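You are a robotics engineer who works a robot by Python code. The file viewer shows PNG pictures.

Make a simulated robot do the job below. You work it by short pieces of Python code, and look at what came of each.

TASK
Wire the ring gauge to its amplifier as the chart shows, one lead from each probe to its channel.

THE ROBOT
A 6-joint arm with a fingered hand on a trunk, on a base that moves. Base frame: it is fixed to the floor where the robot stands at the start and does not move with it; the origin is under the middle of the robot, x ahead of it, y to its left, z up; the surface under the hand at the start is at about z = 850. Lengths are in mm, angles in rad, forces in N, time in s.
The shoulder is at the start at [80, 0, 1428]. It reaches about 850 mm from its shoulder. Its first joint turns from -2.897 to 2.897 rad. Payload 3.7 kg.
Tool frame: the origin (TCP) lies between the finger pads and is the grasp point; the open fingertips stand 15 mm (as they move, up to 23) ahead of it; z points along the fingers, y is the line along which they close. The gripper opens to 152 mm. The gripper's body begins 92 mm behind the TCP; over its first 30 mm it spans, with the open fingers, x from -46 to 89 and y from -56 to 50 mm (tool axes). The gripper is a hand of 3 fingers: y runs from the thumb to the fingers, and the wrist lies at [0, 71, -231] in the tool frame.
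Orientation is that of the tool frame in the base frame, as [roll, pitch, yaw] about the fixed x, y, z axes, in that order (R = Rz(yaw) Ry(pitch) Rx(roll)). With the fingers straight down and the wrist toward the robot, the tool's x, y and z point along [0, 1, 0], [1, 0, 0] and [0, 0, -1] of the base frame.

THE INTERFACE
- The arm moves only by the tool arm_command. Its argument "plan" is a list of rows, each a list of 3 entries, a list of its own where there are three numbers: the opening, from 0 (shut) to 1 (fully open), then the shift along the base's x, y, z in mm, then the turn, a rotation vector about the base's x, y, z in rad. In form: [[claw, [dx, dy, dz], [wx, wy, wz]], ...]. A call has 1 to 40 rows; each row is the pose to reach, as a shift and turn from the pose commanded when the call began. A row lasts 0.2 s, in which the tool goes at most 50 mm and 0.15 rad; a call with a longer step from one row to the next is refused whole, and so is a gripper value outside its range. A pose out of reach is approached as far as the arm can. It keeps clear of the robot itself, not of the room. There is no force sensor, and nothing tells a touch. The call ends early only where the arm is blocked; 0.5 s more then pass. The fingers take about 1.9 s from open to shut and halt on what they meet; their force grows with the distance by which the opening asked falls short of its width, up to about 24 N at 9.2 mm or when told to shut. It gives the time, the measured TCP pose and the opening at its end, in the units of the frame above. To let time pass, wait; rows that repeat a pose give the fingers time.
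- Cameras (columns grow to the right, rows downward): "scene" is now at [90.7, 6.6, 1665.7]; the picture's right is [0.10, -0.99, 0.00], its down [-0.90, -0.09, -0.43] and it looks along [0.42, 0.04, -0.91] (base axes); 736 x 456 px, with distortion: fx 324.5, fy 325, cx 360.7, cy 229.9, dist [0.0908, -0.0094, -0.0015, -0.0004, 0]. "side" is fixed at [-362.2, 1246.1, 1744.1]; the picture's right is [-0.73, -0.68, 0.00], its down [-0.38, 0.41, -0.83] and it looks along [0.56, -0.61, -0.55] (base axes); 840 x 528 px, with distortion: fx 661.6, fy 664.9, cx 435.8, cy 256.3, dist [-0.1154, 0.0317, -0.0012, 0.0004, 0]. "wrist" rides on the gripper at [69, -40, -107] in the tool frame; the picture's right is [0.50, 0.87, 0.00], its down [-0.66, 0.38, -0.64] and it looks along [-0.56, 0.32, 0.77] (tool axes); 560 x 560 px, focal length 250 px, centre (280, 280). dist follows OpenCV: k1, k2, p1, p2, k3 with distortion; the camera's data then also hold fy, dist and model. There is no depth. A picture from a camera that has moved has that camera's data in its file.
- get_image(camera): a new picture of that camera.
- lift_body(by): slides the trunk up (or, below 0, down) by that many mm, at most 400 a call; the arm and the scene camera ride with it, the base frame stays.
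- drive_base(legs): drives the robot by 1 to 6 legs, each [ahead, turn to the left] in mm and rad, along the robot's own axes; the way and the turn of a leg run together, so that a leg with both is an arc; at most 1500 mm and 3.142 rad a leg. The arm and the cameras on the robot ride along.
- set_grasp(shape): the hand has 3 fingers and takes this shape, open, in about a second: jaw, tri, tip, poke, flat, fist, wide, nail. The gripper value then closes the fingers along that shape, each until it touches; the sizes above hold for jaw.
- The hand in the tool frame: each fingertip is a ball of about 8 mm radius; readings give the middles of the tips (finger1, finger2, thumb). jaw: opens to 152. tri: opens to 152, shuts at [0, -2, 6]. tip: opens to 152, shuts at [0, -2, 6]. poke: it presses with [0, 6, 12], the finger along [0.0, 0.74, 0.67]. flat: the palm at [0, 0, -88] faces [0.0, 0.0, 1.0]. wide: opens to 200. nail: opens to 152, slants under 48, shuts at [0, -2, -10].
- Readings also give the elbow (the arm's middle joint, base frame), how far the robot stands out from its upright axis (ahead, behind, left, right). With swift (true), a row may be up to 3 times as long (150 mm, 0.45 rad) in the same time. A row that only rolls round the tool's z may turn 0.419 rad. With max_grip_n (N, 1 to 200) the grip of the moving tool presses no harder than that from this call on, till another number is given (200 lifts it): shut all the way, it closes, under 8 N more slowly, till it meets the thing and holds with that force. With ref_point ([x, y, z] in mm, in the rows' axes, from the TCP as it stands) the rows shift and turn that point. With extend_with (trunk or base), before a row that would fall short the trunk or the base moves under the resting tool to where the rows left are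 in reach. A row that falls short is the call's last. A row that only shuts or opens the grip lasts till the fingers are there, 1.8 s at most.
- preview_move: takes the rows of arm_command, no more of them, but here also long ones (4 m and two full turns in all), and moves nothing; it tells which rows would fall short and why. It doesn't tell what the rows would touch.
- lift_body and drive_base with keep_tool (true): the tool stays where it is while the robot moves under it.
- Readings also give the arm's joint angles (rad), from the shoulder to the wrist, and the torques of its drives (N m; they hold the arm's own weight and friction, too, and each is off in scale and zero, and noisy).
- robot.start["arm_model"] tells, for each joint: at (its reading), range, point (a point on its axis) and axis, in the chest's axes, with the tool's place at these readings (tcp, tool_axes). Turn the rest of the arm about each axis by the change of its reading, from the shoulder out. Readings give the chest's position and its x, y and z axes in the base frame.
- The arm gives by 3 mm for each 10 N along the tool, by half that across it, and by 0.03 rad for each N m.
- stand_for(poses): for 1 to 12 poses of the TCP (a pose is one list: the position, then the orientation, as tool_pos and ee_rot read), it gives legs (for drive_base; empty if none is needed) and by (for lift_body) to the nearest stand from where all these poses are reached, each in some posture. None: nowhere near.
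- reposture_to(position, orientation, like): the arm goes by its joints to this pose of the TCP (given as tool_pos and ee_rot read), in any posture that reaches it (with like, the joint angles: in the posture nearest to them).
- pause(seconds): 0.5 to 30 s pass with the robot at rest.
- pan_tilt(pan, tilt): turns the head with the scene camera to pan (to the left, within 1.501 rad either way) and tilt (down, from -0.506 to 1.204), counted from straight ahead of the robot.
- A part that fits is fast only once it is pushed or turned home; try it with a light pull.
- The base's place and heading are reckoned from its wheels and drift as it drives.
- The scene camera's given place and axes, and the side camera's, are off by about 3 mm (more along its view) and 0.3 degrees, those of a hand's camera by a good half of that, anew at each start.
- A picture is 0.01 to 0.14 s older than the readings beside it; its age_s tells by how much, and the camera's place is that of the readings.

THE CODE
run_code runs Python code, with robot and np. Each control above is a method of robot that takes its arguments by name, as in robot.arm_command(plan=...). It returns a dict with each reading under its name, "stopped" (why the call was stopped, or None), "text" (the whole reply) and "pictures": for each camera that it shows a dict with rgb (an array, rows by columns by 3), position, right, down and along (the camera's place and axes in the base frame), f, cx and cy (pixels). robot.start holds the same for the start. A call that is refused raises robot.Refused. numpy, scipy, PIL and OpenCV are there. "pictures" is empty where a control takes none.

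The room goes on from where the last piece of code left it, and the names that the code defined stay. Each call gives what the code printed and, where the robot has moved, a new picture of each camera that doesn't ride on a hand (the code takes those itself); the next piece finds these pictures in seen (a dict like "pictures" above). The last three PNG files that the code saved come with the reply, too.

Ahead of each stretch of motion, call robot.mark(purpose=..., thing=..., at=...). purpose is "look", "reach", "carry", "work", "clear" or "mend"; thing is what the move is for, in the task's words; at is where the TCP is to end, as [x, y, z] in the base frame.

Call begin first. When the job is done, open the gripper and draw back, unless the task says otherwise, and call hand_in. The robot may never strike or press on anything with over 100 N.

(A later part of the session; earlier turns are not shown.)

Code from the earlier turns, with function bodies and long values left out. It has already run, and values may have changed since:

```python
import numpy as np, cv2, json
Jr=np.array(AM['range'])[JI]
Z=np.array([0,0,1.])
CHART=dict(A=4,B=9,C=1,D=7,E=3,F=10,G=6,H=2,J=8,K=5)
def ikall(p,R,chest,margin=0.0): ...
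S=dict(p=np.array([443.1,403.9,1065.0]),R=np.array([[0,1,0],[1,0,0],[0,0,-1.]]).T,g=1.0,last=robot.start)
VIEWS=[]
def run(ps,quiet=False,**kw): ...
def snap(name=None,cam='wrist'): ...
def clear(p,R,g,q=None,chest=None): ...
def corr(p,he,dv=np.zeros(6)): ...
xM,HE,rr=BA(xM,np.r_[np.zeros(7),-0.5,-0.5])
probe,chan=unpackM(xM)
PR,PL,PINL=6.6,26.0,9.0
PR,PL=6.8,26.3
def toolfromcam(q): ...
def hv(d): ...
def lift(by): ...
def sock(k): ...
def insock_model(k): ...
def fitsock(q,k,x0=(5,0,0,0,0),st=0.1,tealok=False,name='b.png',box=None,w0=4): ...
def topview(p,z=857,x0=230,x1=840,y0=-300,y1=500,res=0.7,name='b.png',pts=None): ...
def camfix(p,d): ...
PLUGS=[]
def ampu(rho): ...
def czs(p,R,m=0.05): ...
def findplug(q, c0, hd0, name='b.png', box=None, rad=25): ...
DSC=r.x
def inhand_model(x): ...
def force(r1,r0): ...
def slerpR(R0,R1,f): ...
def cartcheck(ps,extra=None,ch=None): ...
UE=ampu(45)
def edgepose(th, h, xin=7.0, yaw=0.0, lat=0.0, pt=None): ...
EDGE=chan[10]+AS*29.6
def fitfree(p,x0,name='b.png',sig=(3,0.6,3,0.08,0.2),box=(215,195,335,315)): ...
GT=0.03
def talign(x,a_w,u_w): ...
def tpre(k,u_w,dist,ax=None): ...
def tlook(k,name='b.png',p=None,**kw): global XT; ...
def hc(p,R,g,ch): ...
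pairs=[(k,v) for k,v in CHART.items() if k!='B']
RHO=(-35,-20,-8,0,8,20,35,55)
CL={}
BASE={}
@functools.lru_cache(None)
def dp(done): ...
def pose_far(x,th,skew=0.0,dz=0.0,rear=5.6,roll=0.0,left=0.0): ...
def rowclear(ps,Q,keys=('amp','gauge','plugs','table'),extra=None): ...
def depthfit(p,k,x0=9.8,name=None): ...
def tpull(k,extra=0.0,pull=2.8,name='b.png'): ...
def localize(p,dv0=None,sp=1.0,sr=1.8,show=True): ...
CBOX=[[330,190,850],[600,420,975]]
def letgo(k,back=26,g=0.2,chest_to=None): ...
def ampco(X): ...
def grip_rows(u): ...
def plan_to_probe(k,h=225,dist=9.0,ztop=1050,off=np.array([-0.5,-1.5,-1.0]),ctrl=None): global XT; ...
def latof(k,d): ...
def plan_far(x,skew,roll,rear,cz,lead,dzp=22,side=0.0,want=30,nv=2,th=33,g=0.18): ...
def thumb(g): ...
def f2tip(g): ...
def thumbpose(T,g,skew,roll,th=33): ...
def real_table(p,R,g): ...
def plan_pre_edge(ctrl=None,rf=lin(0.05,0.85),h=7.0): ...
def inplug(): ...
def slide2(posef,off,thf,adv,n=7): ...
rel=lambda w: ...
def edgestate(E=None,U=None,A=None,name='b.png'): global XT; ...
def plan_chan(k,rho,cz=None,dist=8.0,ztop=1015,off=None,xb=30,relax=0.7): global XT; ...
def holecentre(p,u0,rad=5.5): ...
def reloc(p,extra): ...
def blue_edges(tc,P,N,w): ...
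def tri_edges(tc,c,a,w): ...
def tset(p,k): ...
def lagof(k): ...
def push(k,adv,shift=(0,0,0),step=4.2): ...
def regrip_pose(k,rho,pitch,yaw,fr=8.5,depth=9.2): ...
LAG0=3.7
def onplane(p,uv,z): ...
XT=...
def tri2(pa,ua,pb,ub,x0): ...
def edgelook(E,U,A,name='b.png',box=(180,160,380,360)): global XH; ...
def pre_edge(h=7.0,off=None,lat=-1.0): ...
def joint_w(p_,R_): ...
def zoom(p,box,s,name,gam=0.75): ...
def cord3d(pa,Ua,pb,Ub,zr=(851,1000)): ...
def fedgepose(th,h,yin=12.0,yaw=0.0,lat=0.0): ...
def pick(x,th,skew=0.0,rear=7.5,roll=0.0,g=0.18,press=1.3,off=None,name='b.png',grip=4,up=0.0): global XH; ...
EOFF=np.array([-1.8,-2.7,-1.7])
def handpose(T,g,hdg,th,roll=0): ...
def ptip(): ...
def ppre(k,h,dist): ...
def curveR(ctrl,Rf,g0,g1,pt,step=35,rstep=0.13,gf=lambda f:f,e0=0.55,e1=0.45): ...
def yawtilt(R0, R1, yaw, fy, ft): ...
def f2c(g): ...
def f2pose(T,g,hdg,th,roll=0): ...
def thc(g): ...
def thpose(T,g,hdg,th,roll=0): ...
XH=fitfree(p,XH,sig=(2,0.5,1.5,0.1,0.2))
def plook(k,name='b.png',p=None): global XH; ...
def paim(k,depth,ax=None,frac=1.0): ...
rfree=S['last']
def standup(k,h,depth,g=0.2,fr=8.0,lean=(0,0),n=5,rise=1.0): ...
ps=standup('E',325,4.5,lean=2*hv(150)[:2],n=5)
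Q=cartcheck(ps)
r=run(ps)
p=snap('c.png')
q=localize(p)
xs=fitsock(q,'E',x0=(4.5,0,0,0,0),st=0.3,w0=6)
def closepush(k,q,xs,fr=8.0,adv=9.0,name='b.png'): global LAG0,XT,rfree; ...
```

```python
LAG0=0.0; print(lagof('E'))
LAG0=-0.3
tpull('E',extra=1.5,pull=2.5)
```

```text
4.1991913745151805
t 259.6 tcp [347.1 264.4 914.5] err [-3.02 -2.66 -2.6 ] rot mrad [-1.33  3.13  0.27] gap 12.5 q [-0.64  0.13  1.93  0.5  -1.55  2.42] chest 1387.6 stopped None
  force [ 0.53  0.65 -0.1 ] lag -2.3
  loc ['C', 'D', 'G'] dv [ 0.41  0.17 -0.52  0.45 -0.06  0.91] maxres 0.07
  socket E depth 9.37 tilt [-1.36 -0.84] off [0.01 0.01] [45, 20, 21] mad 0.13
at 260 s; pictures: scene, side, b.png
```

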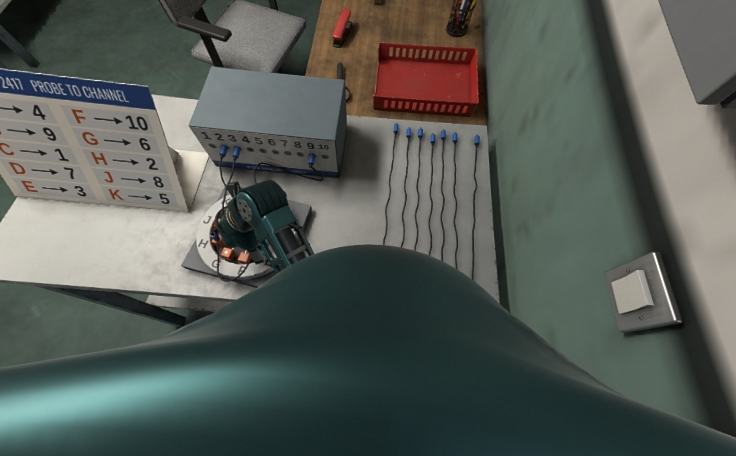

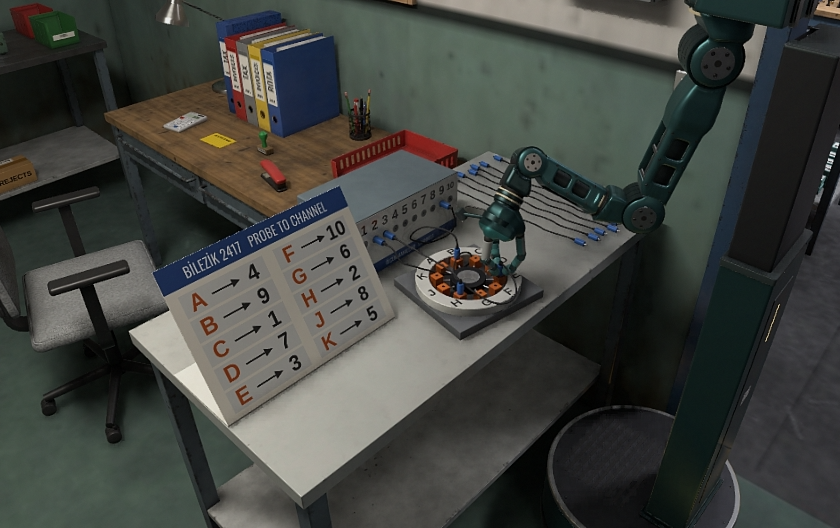

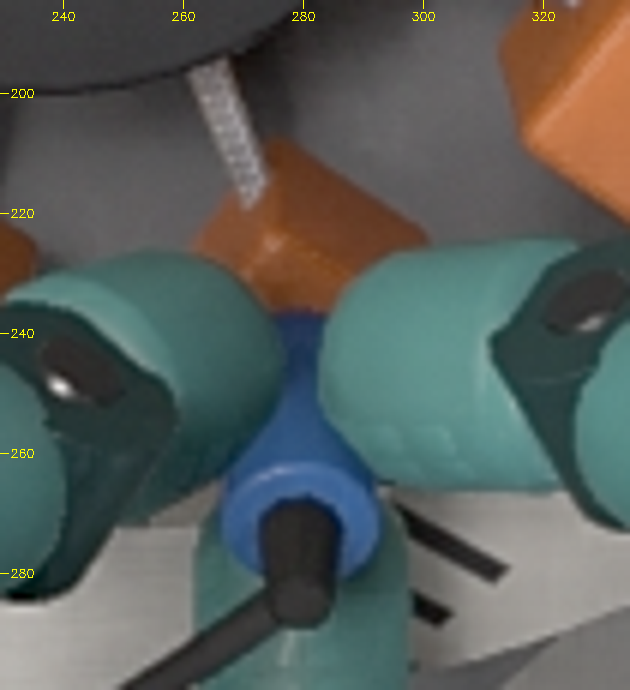

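```python
print(Jr.round(2))
NEAR={4:(316.3,-30.3),5:(302.5,-72),6:(305,-107),7:(289,-145),8:(306,-176),9:(297,-209),10:(295,-242)}
for n in (4,6,8,10):
    for sk in (0,10):
        pg,Rg=pose_far(np.r_[NEAR[n],np.pi],35,sk,0,11)
        print(n,sk,czs(pg,Rg),[np.round(q,2) for q in ikall(pg,Rg,np.array([0,0,1388]))],{k:round(v) for k,v in clear(pg,Rg,0.18).items() if v<60})
for x,y,hd in [(750,0,-25),(690,15,-45),(640,0,-55),(610,-10,-62),(560,-20,-70)]:
    pg,Rg=pose_far(np.array([x,y,np.radians(hd)]),35,0,0,9)
    print((x,y,hd),czs(pg,Rg),[np.round(q,2) for q in ikall(pg,Rg,np.array([0,0,1388]))],{k:round(v) for k,v in clear(pg,Rg,0.18).items() if v<60})
```

```text
@functools.lru_cache(None)
[[-2.86  2.86]
 [-1.15  2.16]
 [ 0.03  2.57]
 [-2.86  2.86]
 [-2.01  0.96]
 [-3.    3.  ]]
4 0 (1420, 1470) [] {'table': -3}
4 10 (1400, 1470) [array([-0.15,  0.31,  1.24, -0.67, -1.99, -2.56])] {'table': -3}
6 0 (1390, 1470) [array([ 0.12,  0.31,  1.24, -0.7 , -1.94, -2.63])] {'table': -3}
6 10 (1370, 1470) [array([ 0.05,  0.26,  1.32, -0.74, -1.89, -2.74])] {'table': -3}
8 0 (1340, 1470) [array([ 0.28,  0.36,  1.16, -0.74, -1.81, -2.75])] {'table': -3}
8 10 (1360, 1470) [array([ 0.22,  0.29,  1.27, -0.77, -1.75, -2.86])] {'table': -3}
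10 0 (1360, 1460) [array([ 0.44,  0.41,  1.08, -0.77, -1.68, -2.84])] {'table': -3, 'wall': 3}
10 10 (1400, 1470) [array([ 0.39,  0.32,  1.22, -0.79, -1.62, -2.96])] {'table': -3, 'wall': 16}
(750, 0, -25) (1000, 1390) [array([-0.03,  0.77,  0.39,  0.65, -0.51,  0.75]), array([-0.03,  0.77,  0.39, -2.49,  0.51, -2.39]), array([-0.03,  0.91,  0.08,  0.92, -0.38,  0.46]), array([-0.03,  0.91,  0.08, -2.23,  0.38, -2.68])] {'table': -3, 'amp': 2, 'plugs': 60}
(690, 15, -45) (1000, 1430) [array([-0.21,  0.53,  0.86, -0.12, -0.61,  1.81])] {'table': -3, 'amp': -19, 'plugs': 39}
(640, 0, -55) (1000, 1460) [array([-0.25,  0.41,  1.08, -0.33, -0.75,  2.12]), array([-0.25,  0.41,  1.08,  2.81,  0.75, -1.03])] {'table': -3, 'amp': -2, 'plugs': 40}
(610, -10, -62) (1020, 1470) [array([-0.28,  0.36,  1.16, -0.44, -0.83,  2.29]), array([-0.28,  0.36,  1.16,  2.7 ,  0.83, -0.85])] {'table': -3, 'amp': 11, 'plugs': 46}
(560, -20, -70) (1070, 1470) [array([-0.32,  0.26,  1.31, -0.55, -0.96,  2.47])] {'table': -3, 'amp': 27}
at 260 s; pictures: none, as the robot has not moved
```

```python
print(RHO); print(pairs)
inv={v:k for k,v in CHART.items()}
def tab(k,nb):
    print('ch',k,'with',nb,[(rho,round(min([BASE[k,rho]]+[CL[k,rho,inv[d]] for d in nb if (k,rho,inv[d]) in CL]))) for rho in RHO])
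tab(1,[2,3]); tab(4,[2,3]); tab(5,[3,4]); tab(6,[4,5]); tab(7,[5,6]); tab(8,[6,7]); tab(8,[6]); tab(7,[5,6,8]); tab(10,[8]); tab(5,[3]); tab(6,[3]);tab(7,[3])
print([ (k,rho,round(BASE[k,rho])) for k in (8,10) for rho in RHO])
print(dp(('E','H')))
```

```text
(-35, -20, -8, 0, 8, 20, 35, 55)
[('A', 4), ('C', 1), ('D', 7), ('E', 3), ('F', 10), ('G', 6), ('H', 2), ('J', 8), ('K', 5)]
ch 1 with [2, 3] [(-35, -7), (-20, -9), (-8, -6), (0, -2), (8, 2), (20, 3), (35, 6), (55, 2)]
ch 4 with [2, 3] [(-35, 9), (-20, 7), (-8, 2), (0, -2), (8, -6), (20, -9), (35, -7), (55, -1)]
ch 5 with [3, 4] [(-35, -8), (-20, -1), (-8, 2), (0, -2), (8, -6), (20, -9), (35, -7), (55, -7)]
ch 6 with [4, 5] [(-35, 2), (-20, 6), (-8, 2), (0, -2), (8, -6), (20, -9), (35, -7), (55, -1)]
ch 7 with [5, 6] [(-35, -1), (-20, 3), (-8, 2), (0, -2), (8, -6), (20, -9), (35, -7), (55, -1)]
ch 8 with [6, 7] [(-35, -7), (-20, -9), (-8, -6), (0, -2), (8, -6), (20, -9), (35, -7), (55, -1)]
ch 8 with [6] [(-35, -7), (-20, -9), (-8, -6), (0, -2), (8, 2), (20, 7), (35, 9), (55, 2)]
ch 7 with [5, 6, 8] [(-35, -7), (-20, -9), (-8, -6), (0, -2), (8, -6), (20, -9), (35, -7), (55, -1)]
ch 10 with [8] [(-35, 9), (-20, 7), (-8, 2), (0, -2), (8, -6), (20, -9), (35, -7), (55, -1)]
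ch 5 with [3] [(-35, 10), (-20, 17), (-8, 13), (0, 10), (8, 7), (20, 2), (35, -3), (55, -7)]
ch 6 with [3] [(-35, 4), (-20, 8), (-8, 11), (0, 11), (8, 12), (20, 12), (35, 12), (55, 6)]
ch 7 with [3] [(-35, -1), (-20, 3), (-8, 8), (0, 12), (8, 16), (20, 22), (35, 25), (55, 15)]
[(8, -35, -7), (8, -20, -9), (8, -8, -6), (8, 0, -2), (8, 8, 2), (8, 20, 7), (8, 35, 9), (8, 55, 2), (10, -35, 9), (10, -20, 7), (10, -8, 2), (10, 0, -2), (10, 8, -6), (10, 20, -9), (10, 35, -7), (10, 55, -1)]
(np.float64(22.026534790896743), (('A', 4, 9, -35, ('E',)), ('C', 1, 6, 35, ()), ('F', 10, 9, -35, ()), ('K', 5, 2, -8, ()), ('G', 6, 6, -20, ()), ('J', 8, 9, 35, ('H',)), ('D', 7, -1, 55, ())))
at 260 s; pictures: none, as the robot has not moved
```

```python
FAR={4:(791.5,-33),5:(778.5,-73.5),6:(781.9,-106.5),7:(764.4,-144),8:(781.5,-174),9:(773.5,-208.4),10:(769.7,-271.1)}
for n in FAR:
    for sk in (0,-8):
        pg,Rg=pose_far(np.r_[FAR[n],0],40,sk,22,8.5); cz=czs(pose_far(np.r_[FAR[n],0],40,sk,0,8.5)[0],Rg,0.03)
        c,q=hc(pg,Rg,0.18,cz[1]); print('far',n,sk,cz,np.round(q,2),{k:round(v) for k,v in c.items() if v<40 and k!='table'})
for x,y,hd in [(385,45,240),(350,-20,230),(350,-60,230),(345,-110,230),(360,-120,235),(330,-210,215)]:
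    pg,Rg=pose_far(np.array([x,y,np.radians(hd)]),35,0,0,10.5); cz=czs(pg,Rg,0.03)
    print('near',(x,y,hd),cz,[np.round(q,2) for q in ikall(pg,Rg,np.array([0,0,1340]))])
for k in 'CAKJGDF':
    out=[]
    for h in (200,225,245,300,325):
        pk,Rk=ppre(k,h,0); R1=talign(np.array([0,0,8,0,0.]),-Z,hv(h)); out.append((h,czs(pk,Rk,0.03),czs(probe[k]+Z*27,R1,0.03)))
    print(k,out)
```

```text
far 4 0 (1000, 1270) [ 0.17  0.98  0.58  0.7  -1.27  0.49] {}
far 4 -8 (1000, 1290) [ 0.13  0.92  0.62  0.65 -1.15  0.63] {}
far 5 0 (1000, 1280) [ 0.24  0.95  0.59  0.71 -1.31  0.43] {}
far 5 -8 (1000, 1300) [ 0.21  0.89  0.65  0.67 -1.2   0.57] {}
far 6 0 (1000, 1250) [ 0.3   1.02  0.56  0.72 -1.37  0.41] {}
far 6 -8 (1000, 1280) [ 0.26  0.95  0.6   0.69 -1.24  0.53] {}
far 7 0 (1000, 1260) [ 0.37  0.99  0.58  0.73 -1.42  0.35] {}
far 7 -8 (1000, 1290) [ 0.34  0.91  0.63  0.7  -1.28  0.46] {}
far 8 0 (1000, 1170) [ 0.41  1.19  0.48  0.72 -1.52  0.39] {}
far 8 -8 (1000, 1220) [ 0.38  1.06  0.57  0.7  -1.38  0.49] {}
far 9 0 (1000, 1130) [ 0.47  1.28  0.43  0.73 -1.58  0.37] {'wall': 26}
far 9 -8 (1000, 1200) [ 0.44  1.11  0.54  0.71 -1.43  0.46] {}
Traceback (most recent call last):
  File "code286", line 5, in <module>
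    c,q=hc(pg,Rg,0.18,cz[1]); print('far',n,sk,cz,np.round(q,2),{k:round(v) for k,v in c.items() if v<40 and k!='table'})
                      ~~^^^
TypeError: 'NoneType' object is not subscriptable
at 260 s; pictures: none, as the robot has not moved
```

```python
for x,y,hd in [(385,45,240),(350,-20,230),(350,-60,230),(345,-110,230)]:
    pg,Rg=pose_far(np.array([x,y,np.radians(hd)]),35,0,0,10.5); cz=czs(pg,Rg,0.03)
    print('near',(x,y,hd),cz,[np.round(q,2) for q in ikall(pg,Rg,np.array([0,0,1300]))])
for k in 'CAKJGDF':
    out=[]
    for h in (200,225,245,300,325):
        pk,Rk=ppre(k,h,0); R1=talign(np.array([0,0,8,0,0.]),-Z,hv(h)); out.append((h,czs(pk,Rk,0.03),czs(probe[k]+Z*27,R1,0.03)))
    print(k,out)
for th in (33,36,38,40):
    pg,Rg=pose_far(np.r_[FAR[4],0],th,-6,0,8.5); print(th,czs(pg,Rg,0.03))
print('edge',czs(*edgepose(35,14)),czs(*edgepose(17,-2)))
XT=np.array([-0.3,-0.2,9,0.15,0.09])
for k,rho in ((1,35),(1,20),(1,8),(4,-30),(5,-8)):
    pk,Rk=tpre(k,ampu(rho),8); pe,Re=tpre(k,ampu(rho),-10); print(k,rho,czs(pk,Rk,0.03),czs(pe,Re,0.03),[np.round(q,2) for q in ikall(pk,Rk,np.array([0,0,1300]))])
```

```text
near (385, 45, 240) (1360, 1470) []
near (350, -20, 230) (1380, 1470) []
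near (350, -60, 230) (1280, 1470) []
near (345, -110, 230) (1240, 1470) [array([-0.18,  0.12,  1.83, -0.83, -1.82,  2.92])]
C [(200, (1160, 1470), (1330, 1470)), (225, (1150, 1470), (1260, 1470)), (245, (1130, 1470), (1230, 1470)), (300, (1090, 1470), (1220, 1470)), (325, (1230, 1450), (1250, 1470))]
A [(200, (1110, 1470), (1270, 1470)), (225, (1090, 1470), (1190, 1470)), (245, (1070, 1470), (1150, 1470)), (300, (1000, 1470), (1140, 1470)), (325, (1010, 1350), (1170, 1470))]
K [(200, (1100, 1470), (1280, 1470)), (225, (1080, 1470), (1190, 1470)), (245, (1060, 1470), (1140, 1470)), (300, (1000, 1470), (1150, 1470)), (325, (1000, 1350), (1140, 1470))]
J [(200, (1140, 1470), (1310, 1470)), (225, (1090, 1470), (1220, 1470)), (245, (1080, 1470), (1170, 1470)), (300, (1000, 1470), (1300, 1470)), (325, (1090, 1400), (1150, 1470))]
G [(200, (1230, 1470), (1390, 1470)), (225, (1160, 1470), (1300, 1470)), (245, (1150, 1470), (1250, 1470)), (300, (1090, 1470), None), (325, (1200, 1470), (1230, 1470))]
D [(200, (1190, 1470), (1360, 1470)), (225, (1240, 1470), (1290, 1470)), (245, (1220, 1470), (1250, 1470)), (300, (1140, 1470), (1240, 1470)), (325, (1260, 1470), (1270, 1470))]
F [(200, (1240, 1470), (1410, 1470)), (225, (1230, 1470), (1320, 1470)), (245, (1240, 1470), (1270, 1470)), (300, (1130, 1470), (1390, 1470)), (325, (1220, 1470), (1250, 1470))]
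33 (1000, 1310)
36 (1000, 1300)
38 (1000, 1290)
40 (1000, 1290)
edge (1000, 1470) (1000, 1470)
1 35 (1000, 1400) (1000, 1390) [array([-0.92,  0.4 ,  1.2 , -1.03, -0.14,  2.76]), array([-0.92,  0.4 ,  1.2 ,  2.11,  0.14, -0.38])]
1 20 (1000, 1410) (1000, 1400) [array([-0.93,  0.42,  1.25, -0.45, -0.37,  2.  ]), array([-0.93,  0.42,  1.25,  2.7 ,  0.37, -1.14])]
1 8 (1000, 1420) (1000, 1410) [array([-0.95,  0.45,  1.26, -0.4 , -0.56,  1.81]), array([-0.95,  0.45,  1.26,  2.74,  0.56, -1.33])]
4 -30 (1000, 1470) (1000, 1470) [array([-0.89,  0.36,  1.52, -0.43, -1.16,  1.28])]
5 -8 (1000, 1470) (1000, 1470) [array([-0.78,  0.21,  1.7 , -0.18, -0.9 ,  1.34])]
at 260 s; pictures: none, as the robot has not moved
```

```python
p0=S['p'].copy(); R0=S['R']
r=run([(p0+Z*2.0,R0,GT)]); print(force(r,rfree))
LAG0=1.0
r=run(letgo('E',back=30),max_grip_n=6)
p=snap('c.png'); q=localize(p); xs=fitsock(q,'E',x0=(9.3,0,0,0,0),st=0.1,w0=3); PLUGS.append('E') if isinstance(PLUGS,list) else PLUGS.add('E'); print(PLUGS)
xs=fitsock(q,'H',x0=(9.3,0,0,0,0),st=0.1,w0=3,name='a.png')
```

```text
t 261.0 tcp [347.7 264.7 916.6] err [-2.42 -2.36 -2.5 ] rot mrad [-3.32  3.3   0.27] gap 11.4 q [-0.64  0.13  1.94  0.5  -1.56  2.42] chest 1387.9 stopped None
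[-0.18 -1.66 10.04]
t 262.9 tcp [348.8 264.2 943.8] err [-1.32 -2.86 -2.85] rot mrad [-1.5   1.13  2.27] gap 29.8 q [-0.64  0.16  2.    0.5  -1.65  2.47] chest 1388.7 stopped None
  loc ['C', 'D', 'G'] dv [-1.11 -0.35  0.35 -0.13  0.65  0.08] maxres 0.02
  in socket E depth 9.41 tilt deg [0.43 0.05] off [-0.06  0.09] {'n': (74, 32), 'mad': 0.105, 'sd': array([0.49, 0.01, 0.  , 0.19, 0.11])}
['H', 3, 2, 'B', 9, 'E']
  in socket H depth 9.58 tilt deg [-0.17 -0.31] off [-0.08 -0.06] {'n': (77, 38), 'mad': 0.238, 'sd': array([0.36, 0.  , 0.  , 0.12, 0.16])}
at 263 s; pictures: scene, side, c.png, b.png, a.png
```

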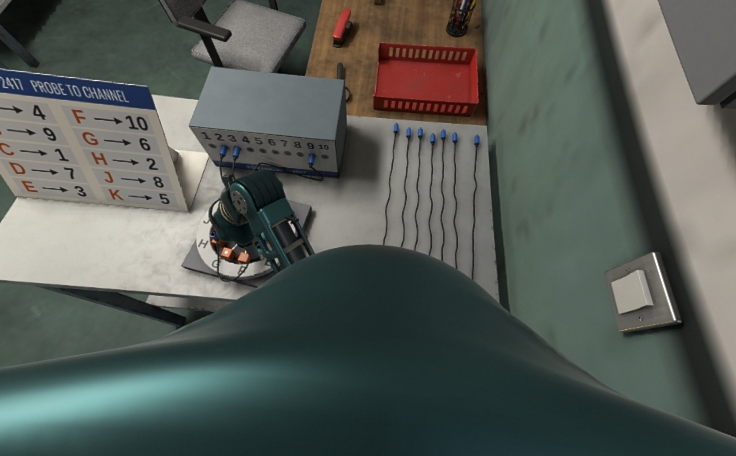

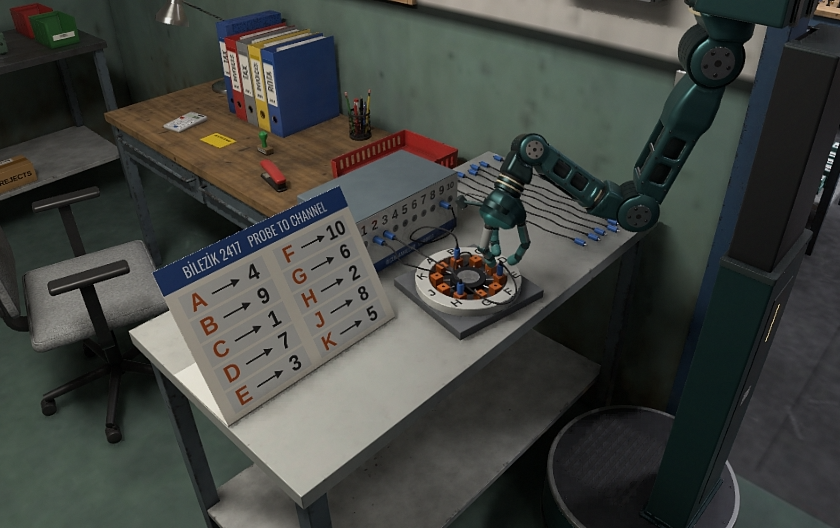

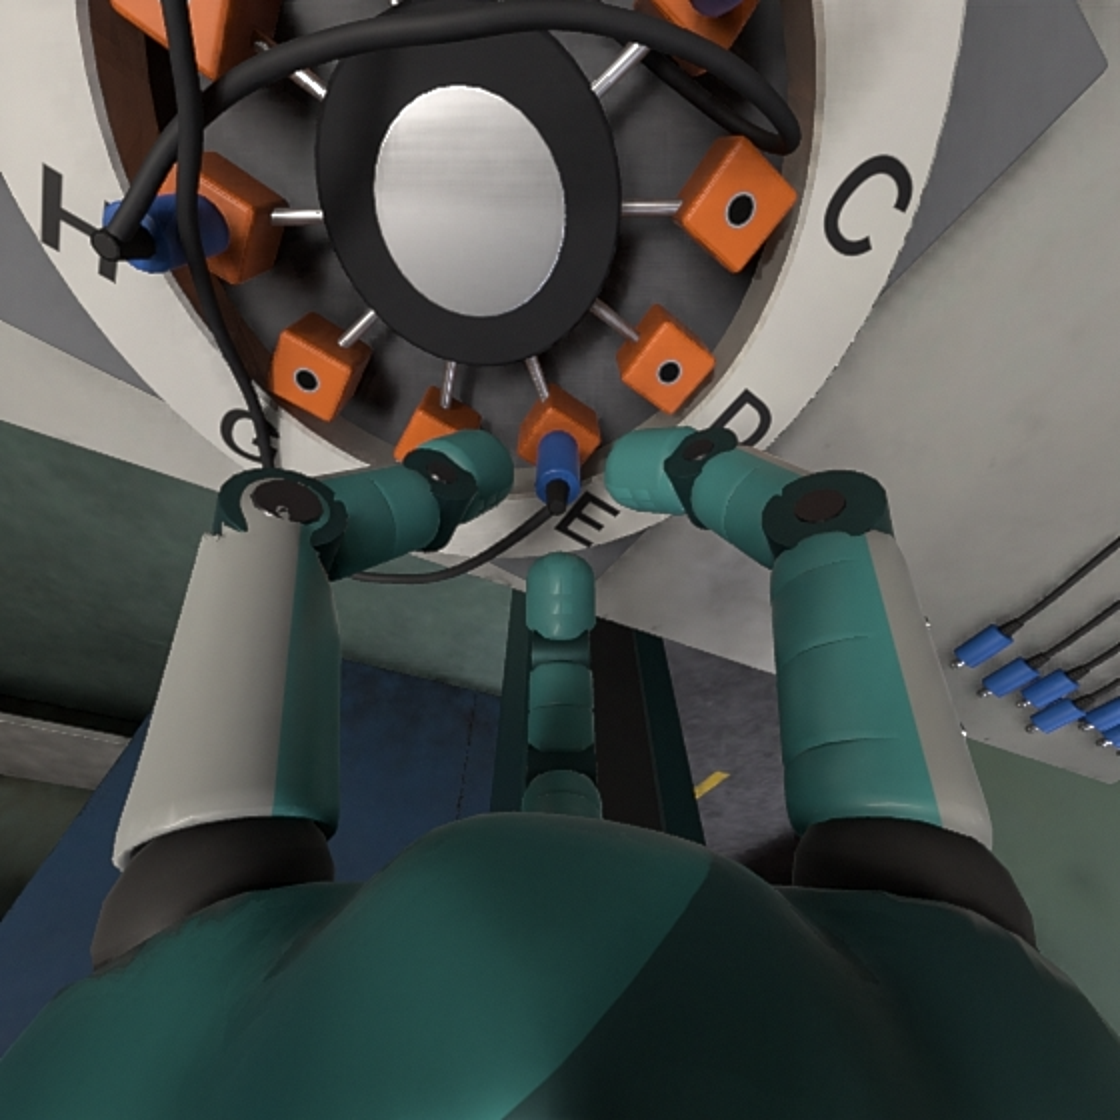

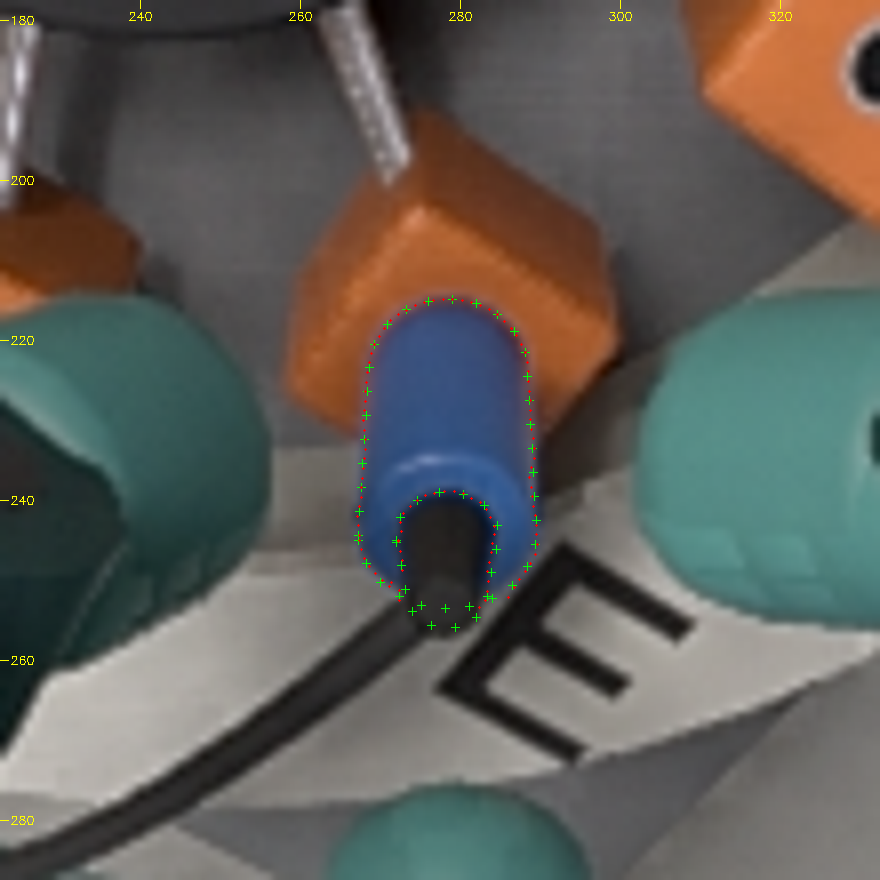

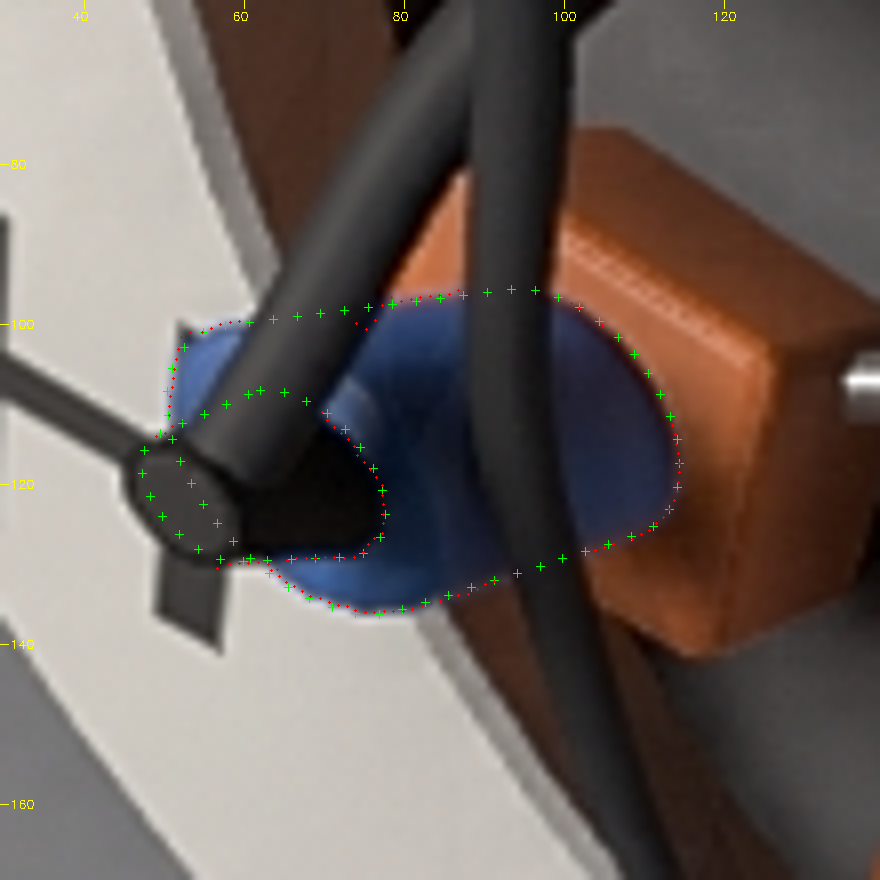

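```python
sc=camfix(snap(cam='scene'),DSC)
pts=[np.r_[FAR[n],857] for n in FAR]
topview(sc,z=857,x0=640,x1=840,y0=-300,y1=40,res=0.35,name='a.png',pts=pts)
print(CBOX)
xf=np.r_[FAR[4],np.radians(0.0)]
lead=[(S['p']+[0,-8,25],S['R'])]
ps,dz=plan_far(xf,-7,0,8.5,1282,lead,dzp=20,th=39,g=0.16,side=1.0,nv=1); print(dz)
```

```text
[[330, 190, 850], [600, 420, 975]]
pre [789.05 -32.26 890.33] {'table': np.float64(17.6)} [ 0.13  0.9   0.67  0.65 -1.18  0.63]
rows 15 min clearance {'amp': (28, 7), 'gauge': (56, 0), 'plugs': (27, 0), 'cab': (-8, 0)}
  path (348, 260, 967) (415, 226, 1003) (486, 182, 1023) (556, 138, 1045) (630, 98, 1058) (702, 53, 1054) (764, 1, 1028) (789, -32, 997)
  q range [-0.63  0.19  0.67  0.51 -1.95  0.63] [ 0.13  0.9   2.06  0.74 -1.18  2.51]
   every row is in reach
106.70000000000005
at 263 s; pictures: scene, side, a.png
```

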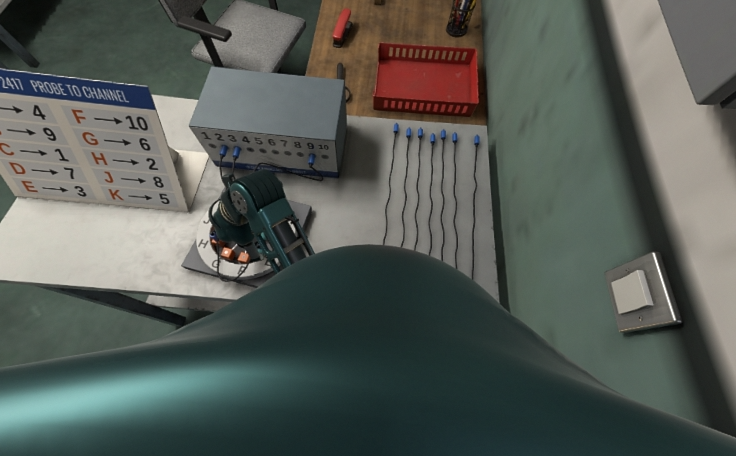

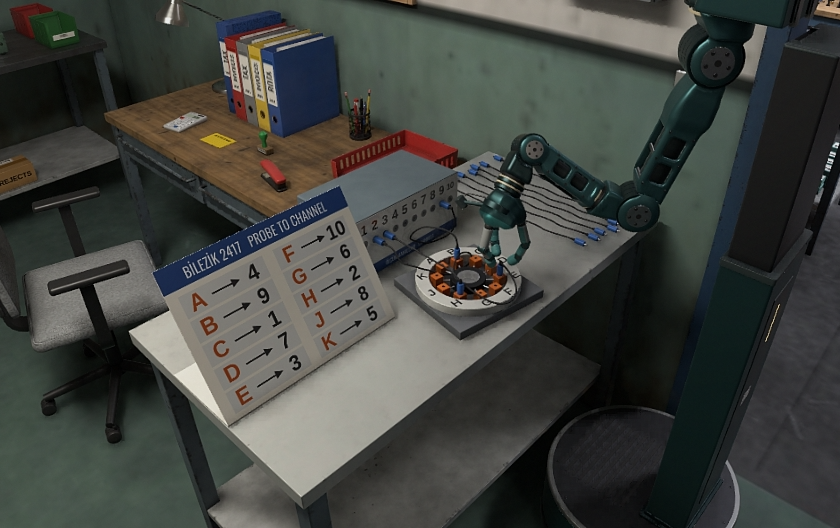

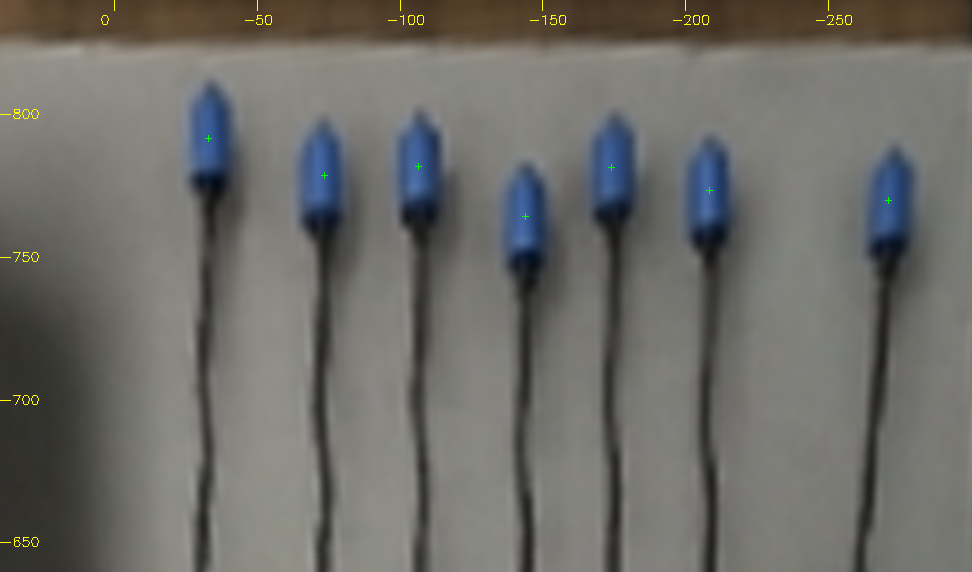

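```python
robot.mark(purpose='reach',thing='far plug of the lead for C-1',at=pose_far(xf,39,-7,0,8.5)[0].tolist())
r=run(ps); lift(-dz)
p=snap('c.png'); q=corr(p,HE); tp,tR=toolfromcam(q); print(tp-S['p'])
xf=findplug(q,xf,xf[2],rad=8)
```

```text
t 266.4 tcp [787.  -38.2 994.8] err [-2.05 -5.94 -2.23] rot mrad [-2.87 -4.16  1.48] gap 23.4 q [ 0.14  0.88  0.7   0.65 -1.19  0.62] chest 1388.7 stopped None
lift 268.3 [786.7, -37.0, 888.0] err [-2.35 -4.74 -2.33] [-0.9, -0.3, 1282.1] None
[-2.75 -5.01 -1.64]
  plug [792.39 -33.19] hd -1.8 (44, 17) 0.116 | free fit [793.92 -35.15 853.82] [-0.82  1.87] sd z 1.1
at 268 s; pictures: scene, side, c.png, b.png
```

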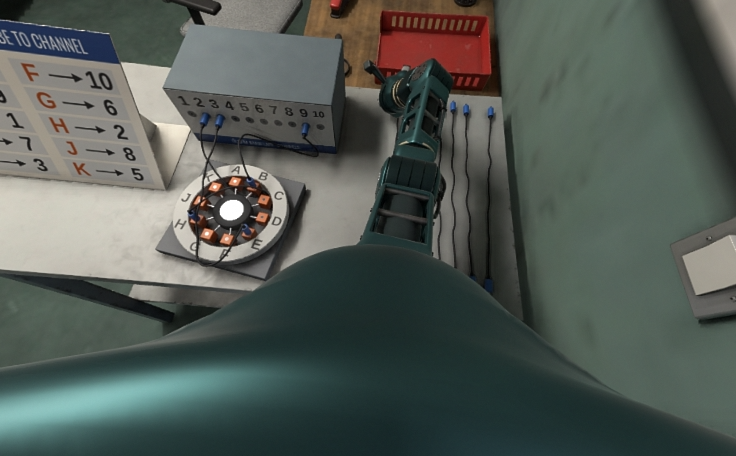

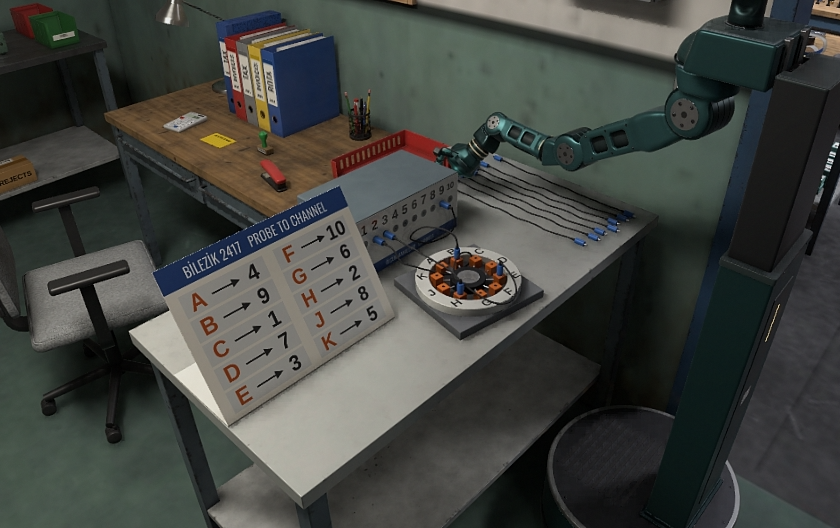

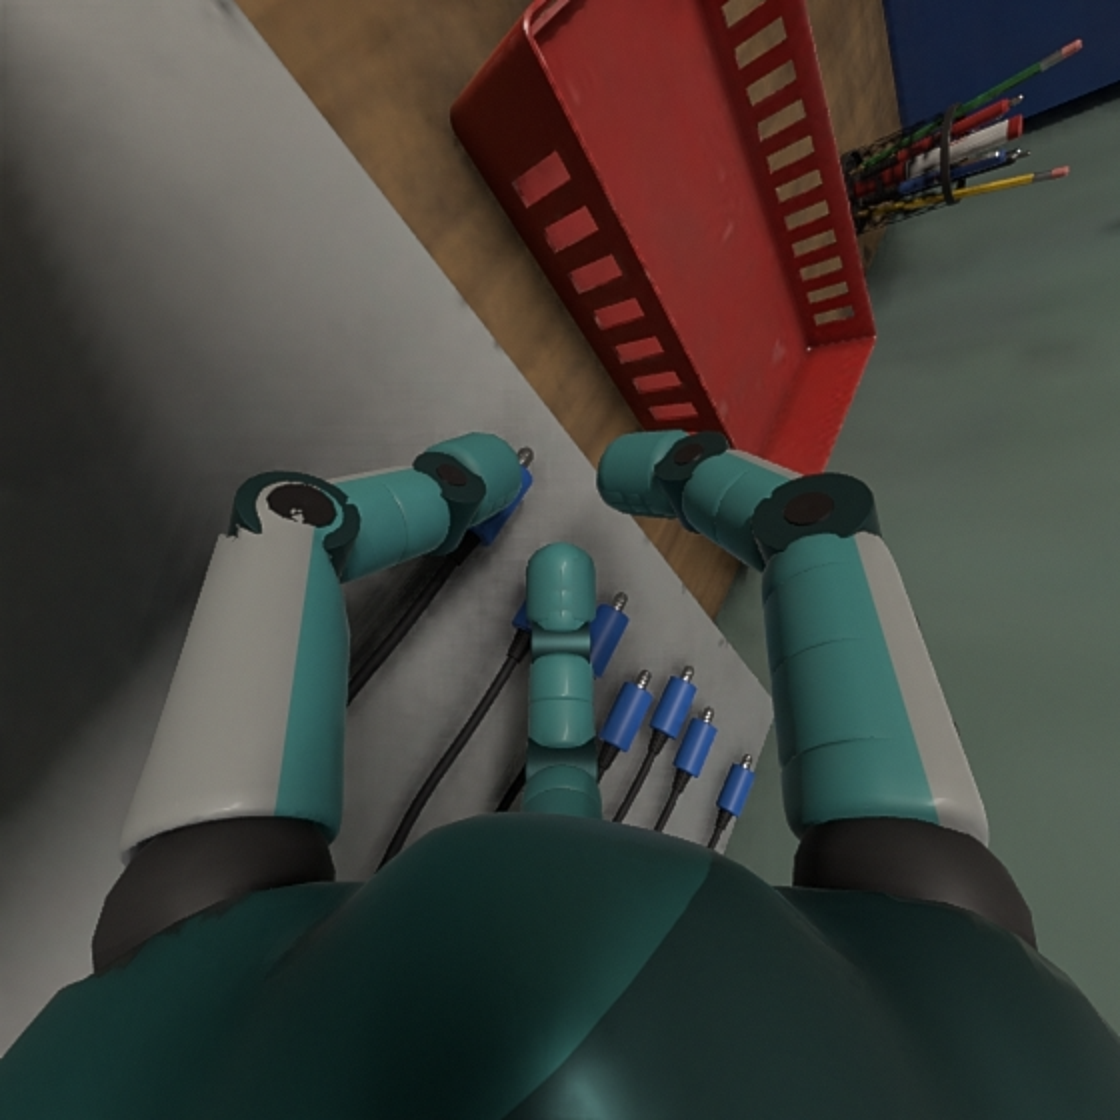

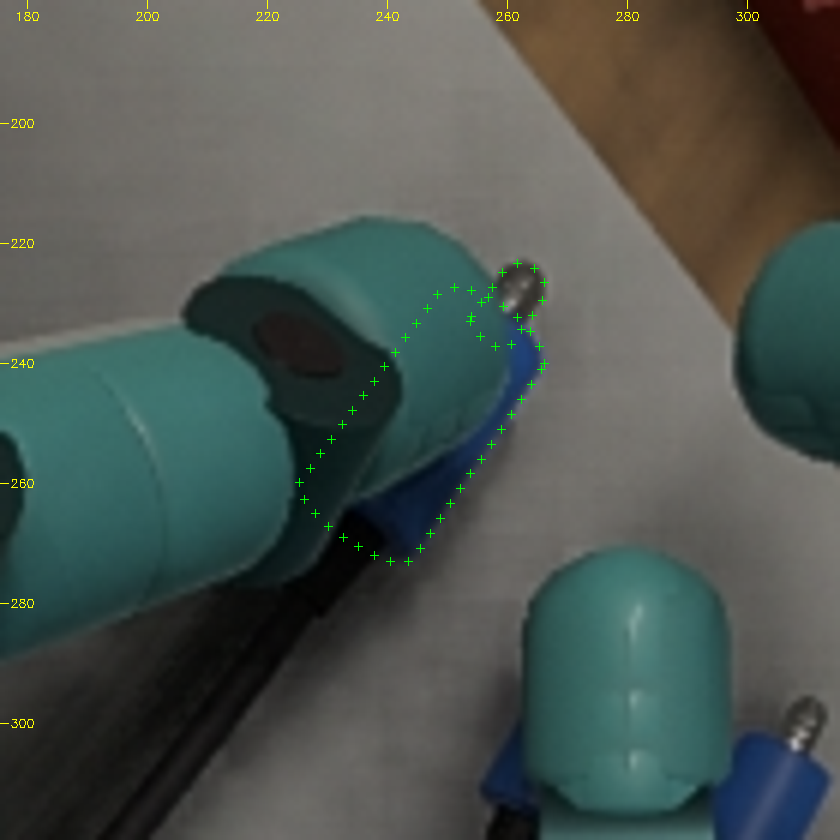

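```python
pick(xf,39,skew=-5,rear=9.7,g=0.165,grip=8,up=10)
snap('c.png')
```

```text
{'table': -2.6} off [-2.17 -4.14 -1.79]
t 270.3 tcp [788.8 -33.8 878.7] err [-4.39 -4.61 -2.12] rot mrad [-1.66 -2.06 -4.51] gap 16.2 q [ 0.14  0.91  0.6   0.67 -1.13  0.58] chest 1282.2 stopped None
  radii [11.7 15.8 15.2] [4.1 5.5 5.4]
  plug [ 5.54  0.46 -3.1 ] [ 1.3 -1.9] (48, 1) 0.071 | at tip plane: t -13.1 s 0.3 from rear 5.3 tilt to z 37.1
  along, up [5.6 2.9]
at 270 s; pictures: scene, side, b.png, c.png
```

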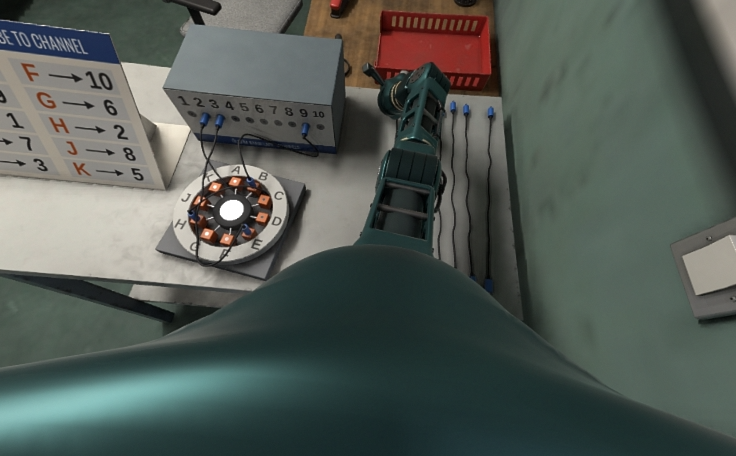

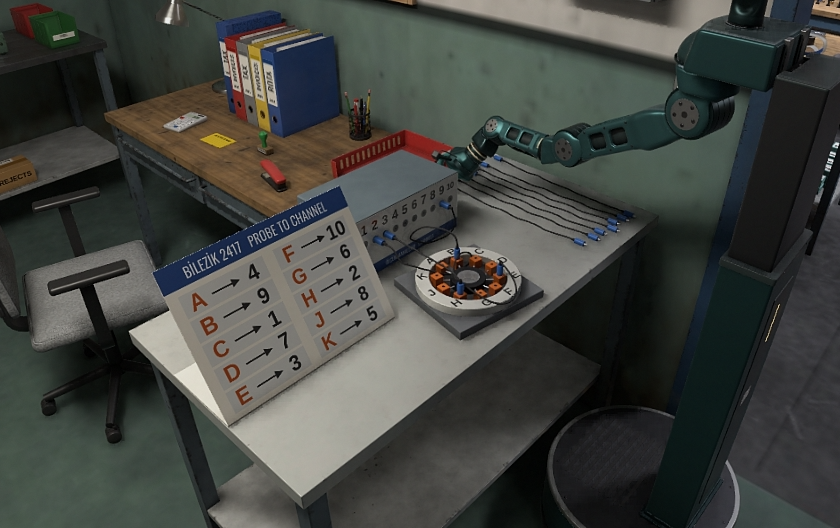

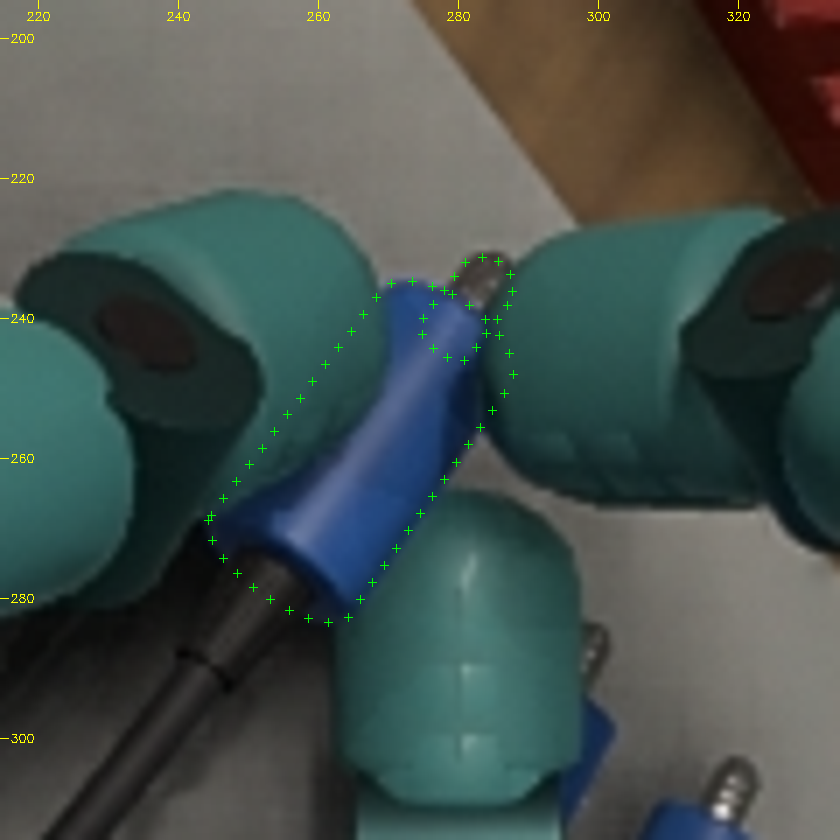

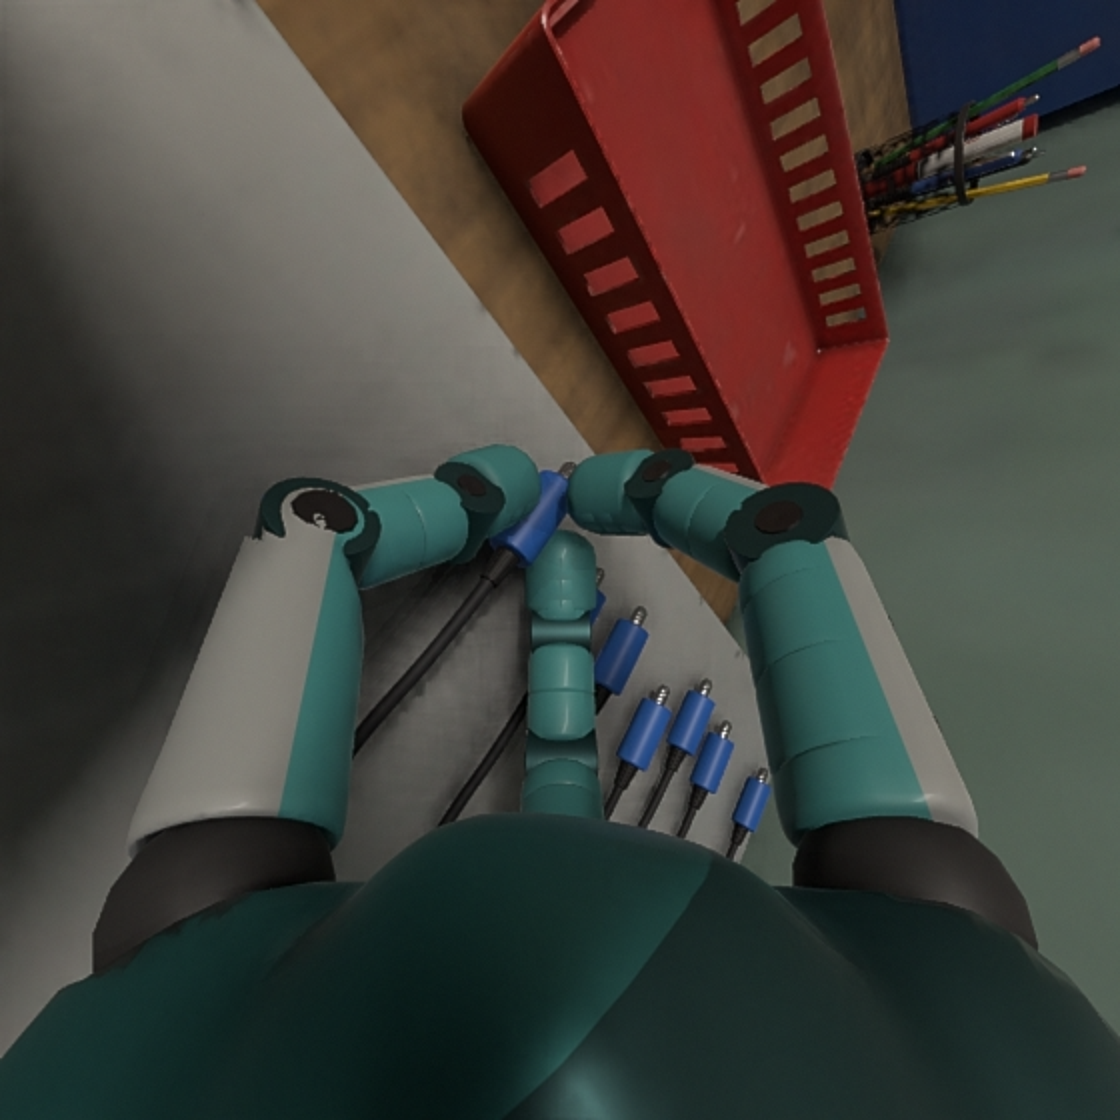

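```python
print(EOFF,EDGE,UE)
robot.mark(purpose='carry',thing='far plug of the lead for C-1',at=pre_edge()[0].tolist())
lift(103)
p=snap(); XH=fitfree(p,XH,sig=(2,0.5,1.5,0.1,0.2)); print(np.round(inplug(),1),S['last']['fingertips'])
ps=plan_pre_edge(ctrl=lambda a,b:[a+[-60,10,25],b+[15,-45,35]])
```

```text
[-1.8 -2.7 -1.7] [ 599.48  116.04 1009.6 ] [ 0.   -0.71  0.71]
lift 272.2 [790.4, -35.8, 981.1] err [-2.79 -6.61 -2.72] [0.3, 0.7, 1384.3] None
  plug [ 6.43 -0.21 -4.08] [2.38 1.74] (51, 27) 0.109 | at tip plane: t -15.1 s -0.6 from rear 3.2 tilt to z 40.8
[6.3 4.3] [[10.4, 5.4, 4.1], [-13.5, 8.3, 5.5], [0.3, -15.2, 5.4]]
rows 9 min clearance {'amp': (13, 8)}
  path (778, -25, 990) (728, -5, 1012) (677, 26, 1033) (636, 63, 1041) (614, 97, 1030)
  q range [ 0.14  0.28  0.79  0.67 -1.5   0.66] [ 0.23  0.84  1.62  1.36 -1.23  1.  ]
   amp [84, 78, 71, 66, 62, 53, 40, 24, 12]
at 272 s; pictures: scene, side, b.png
```

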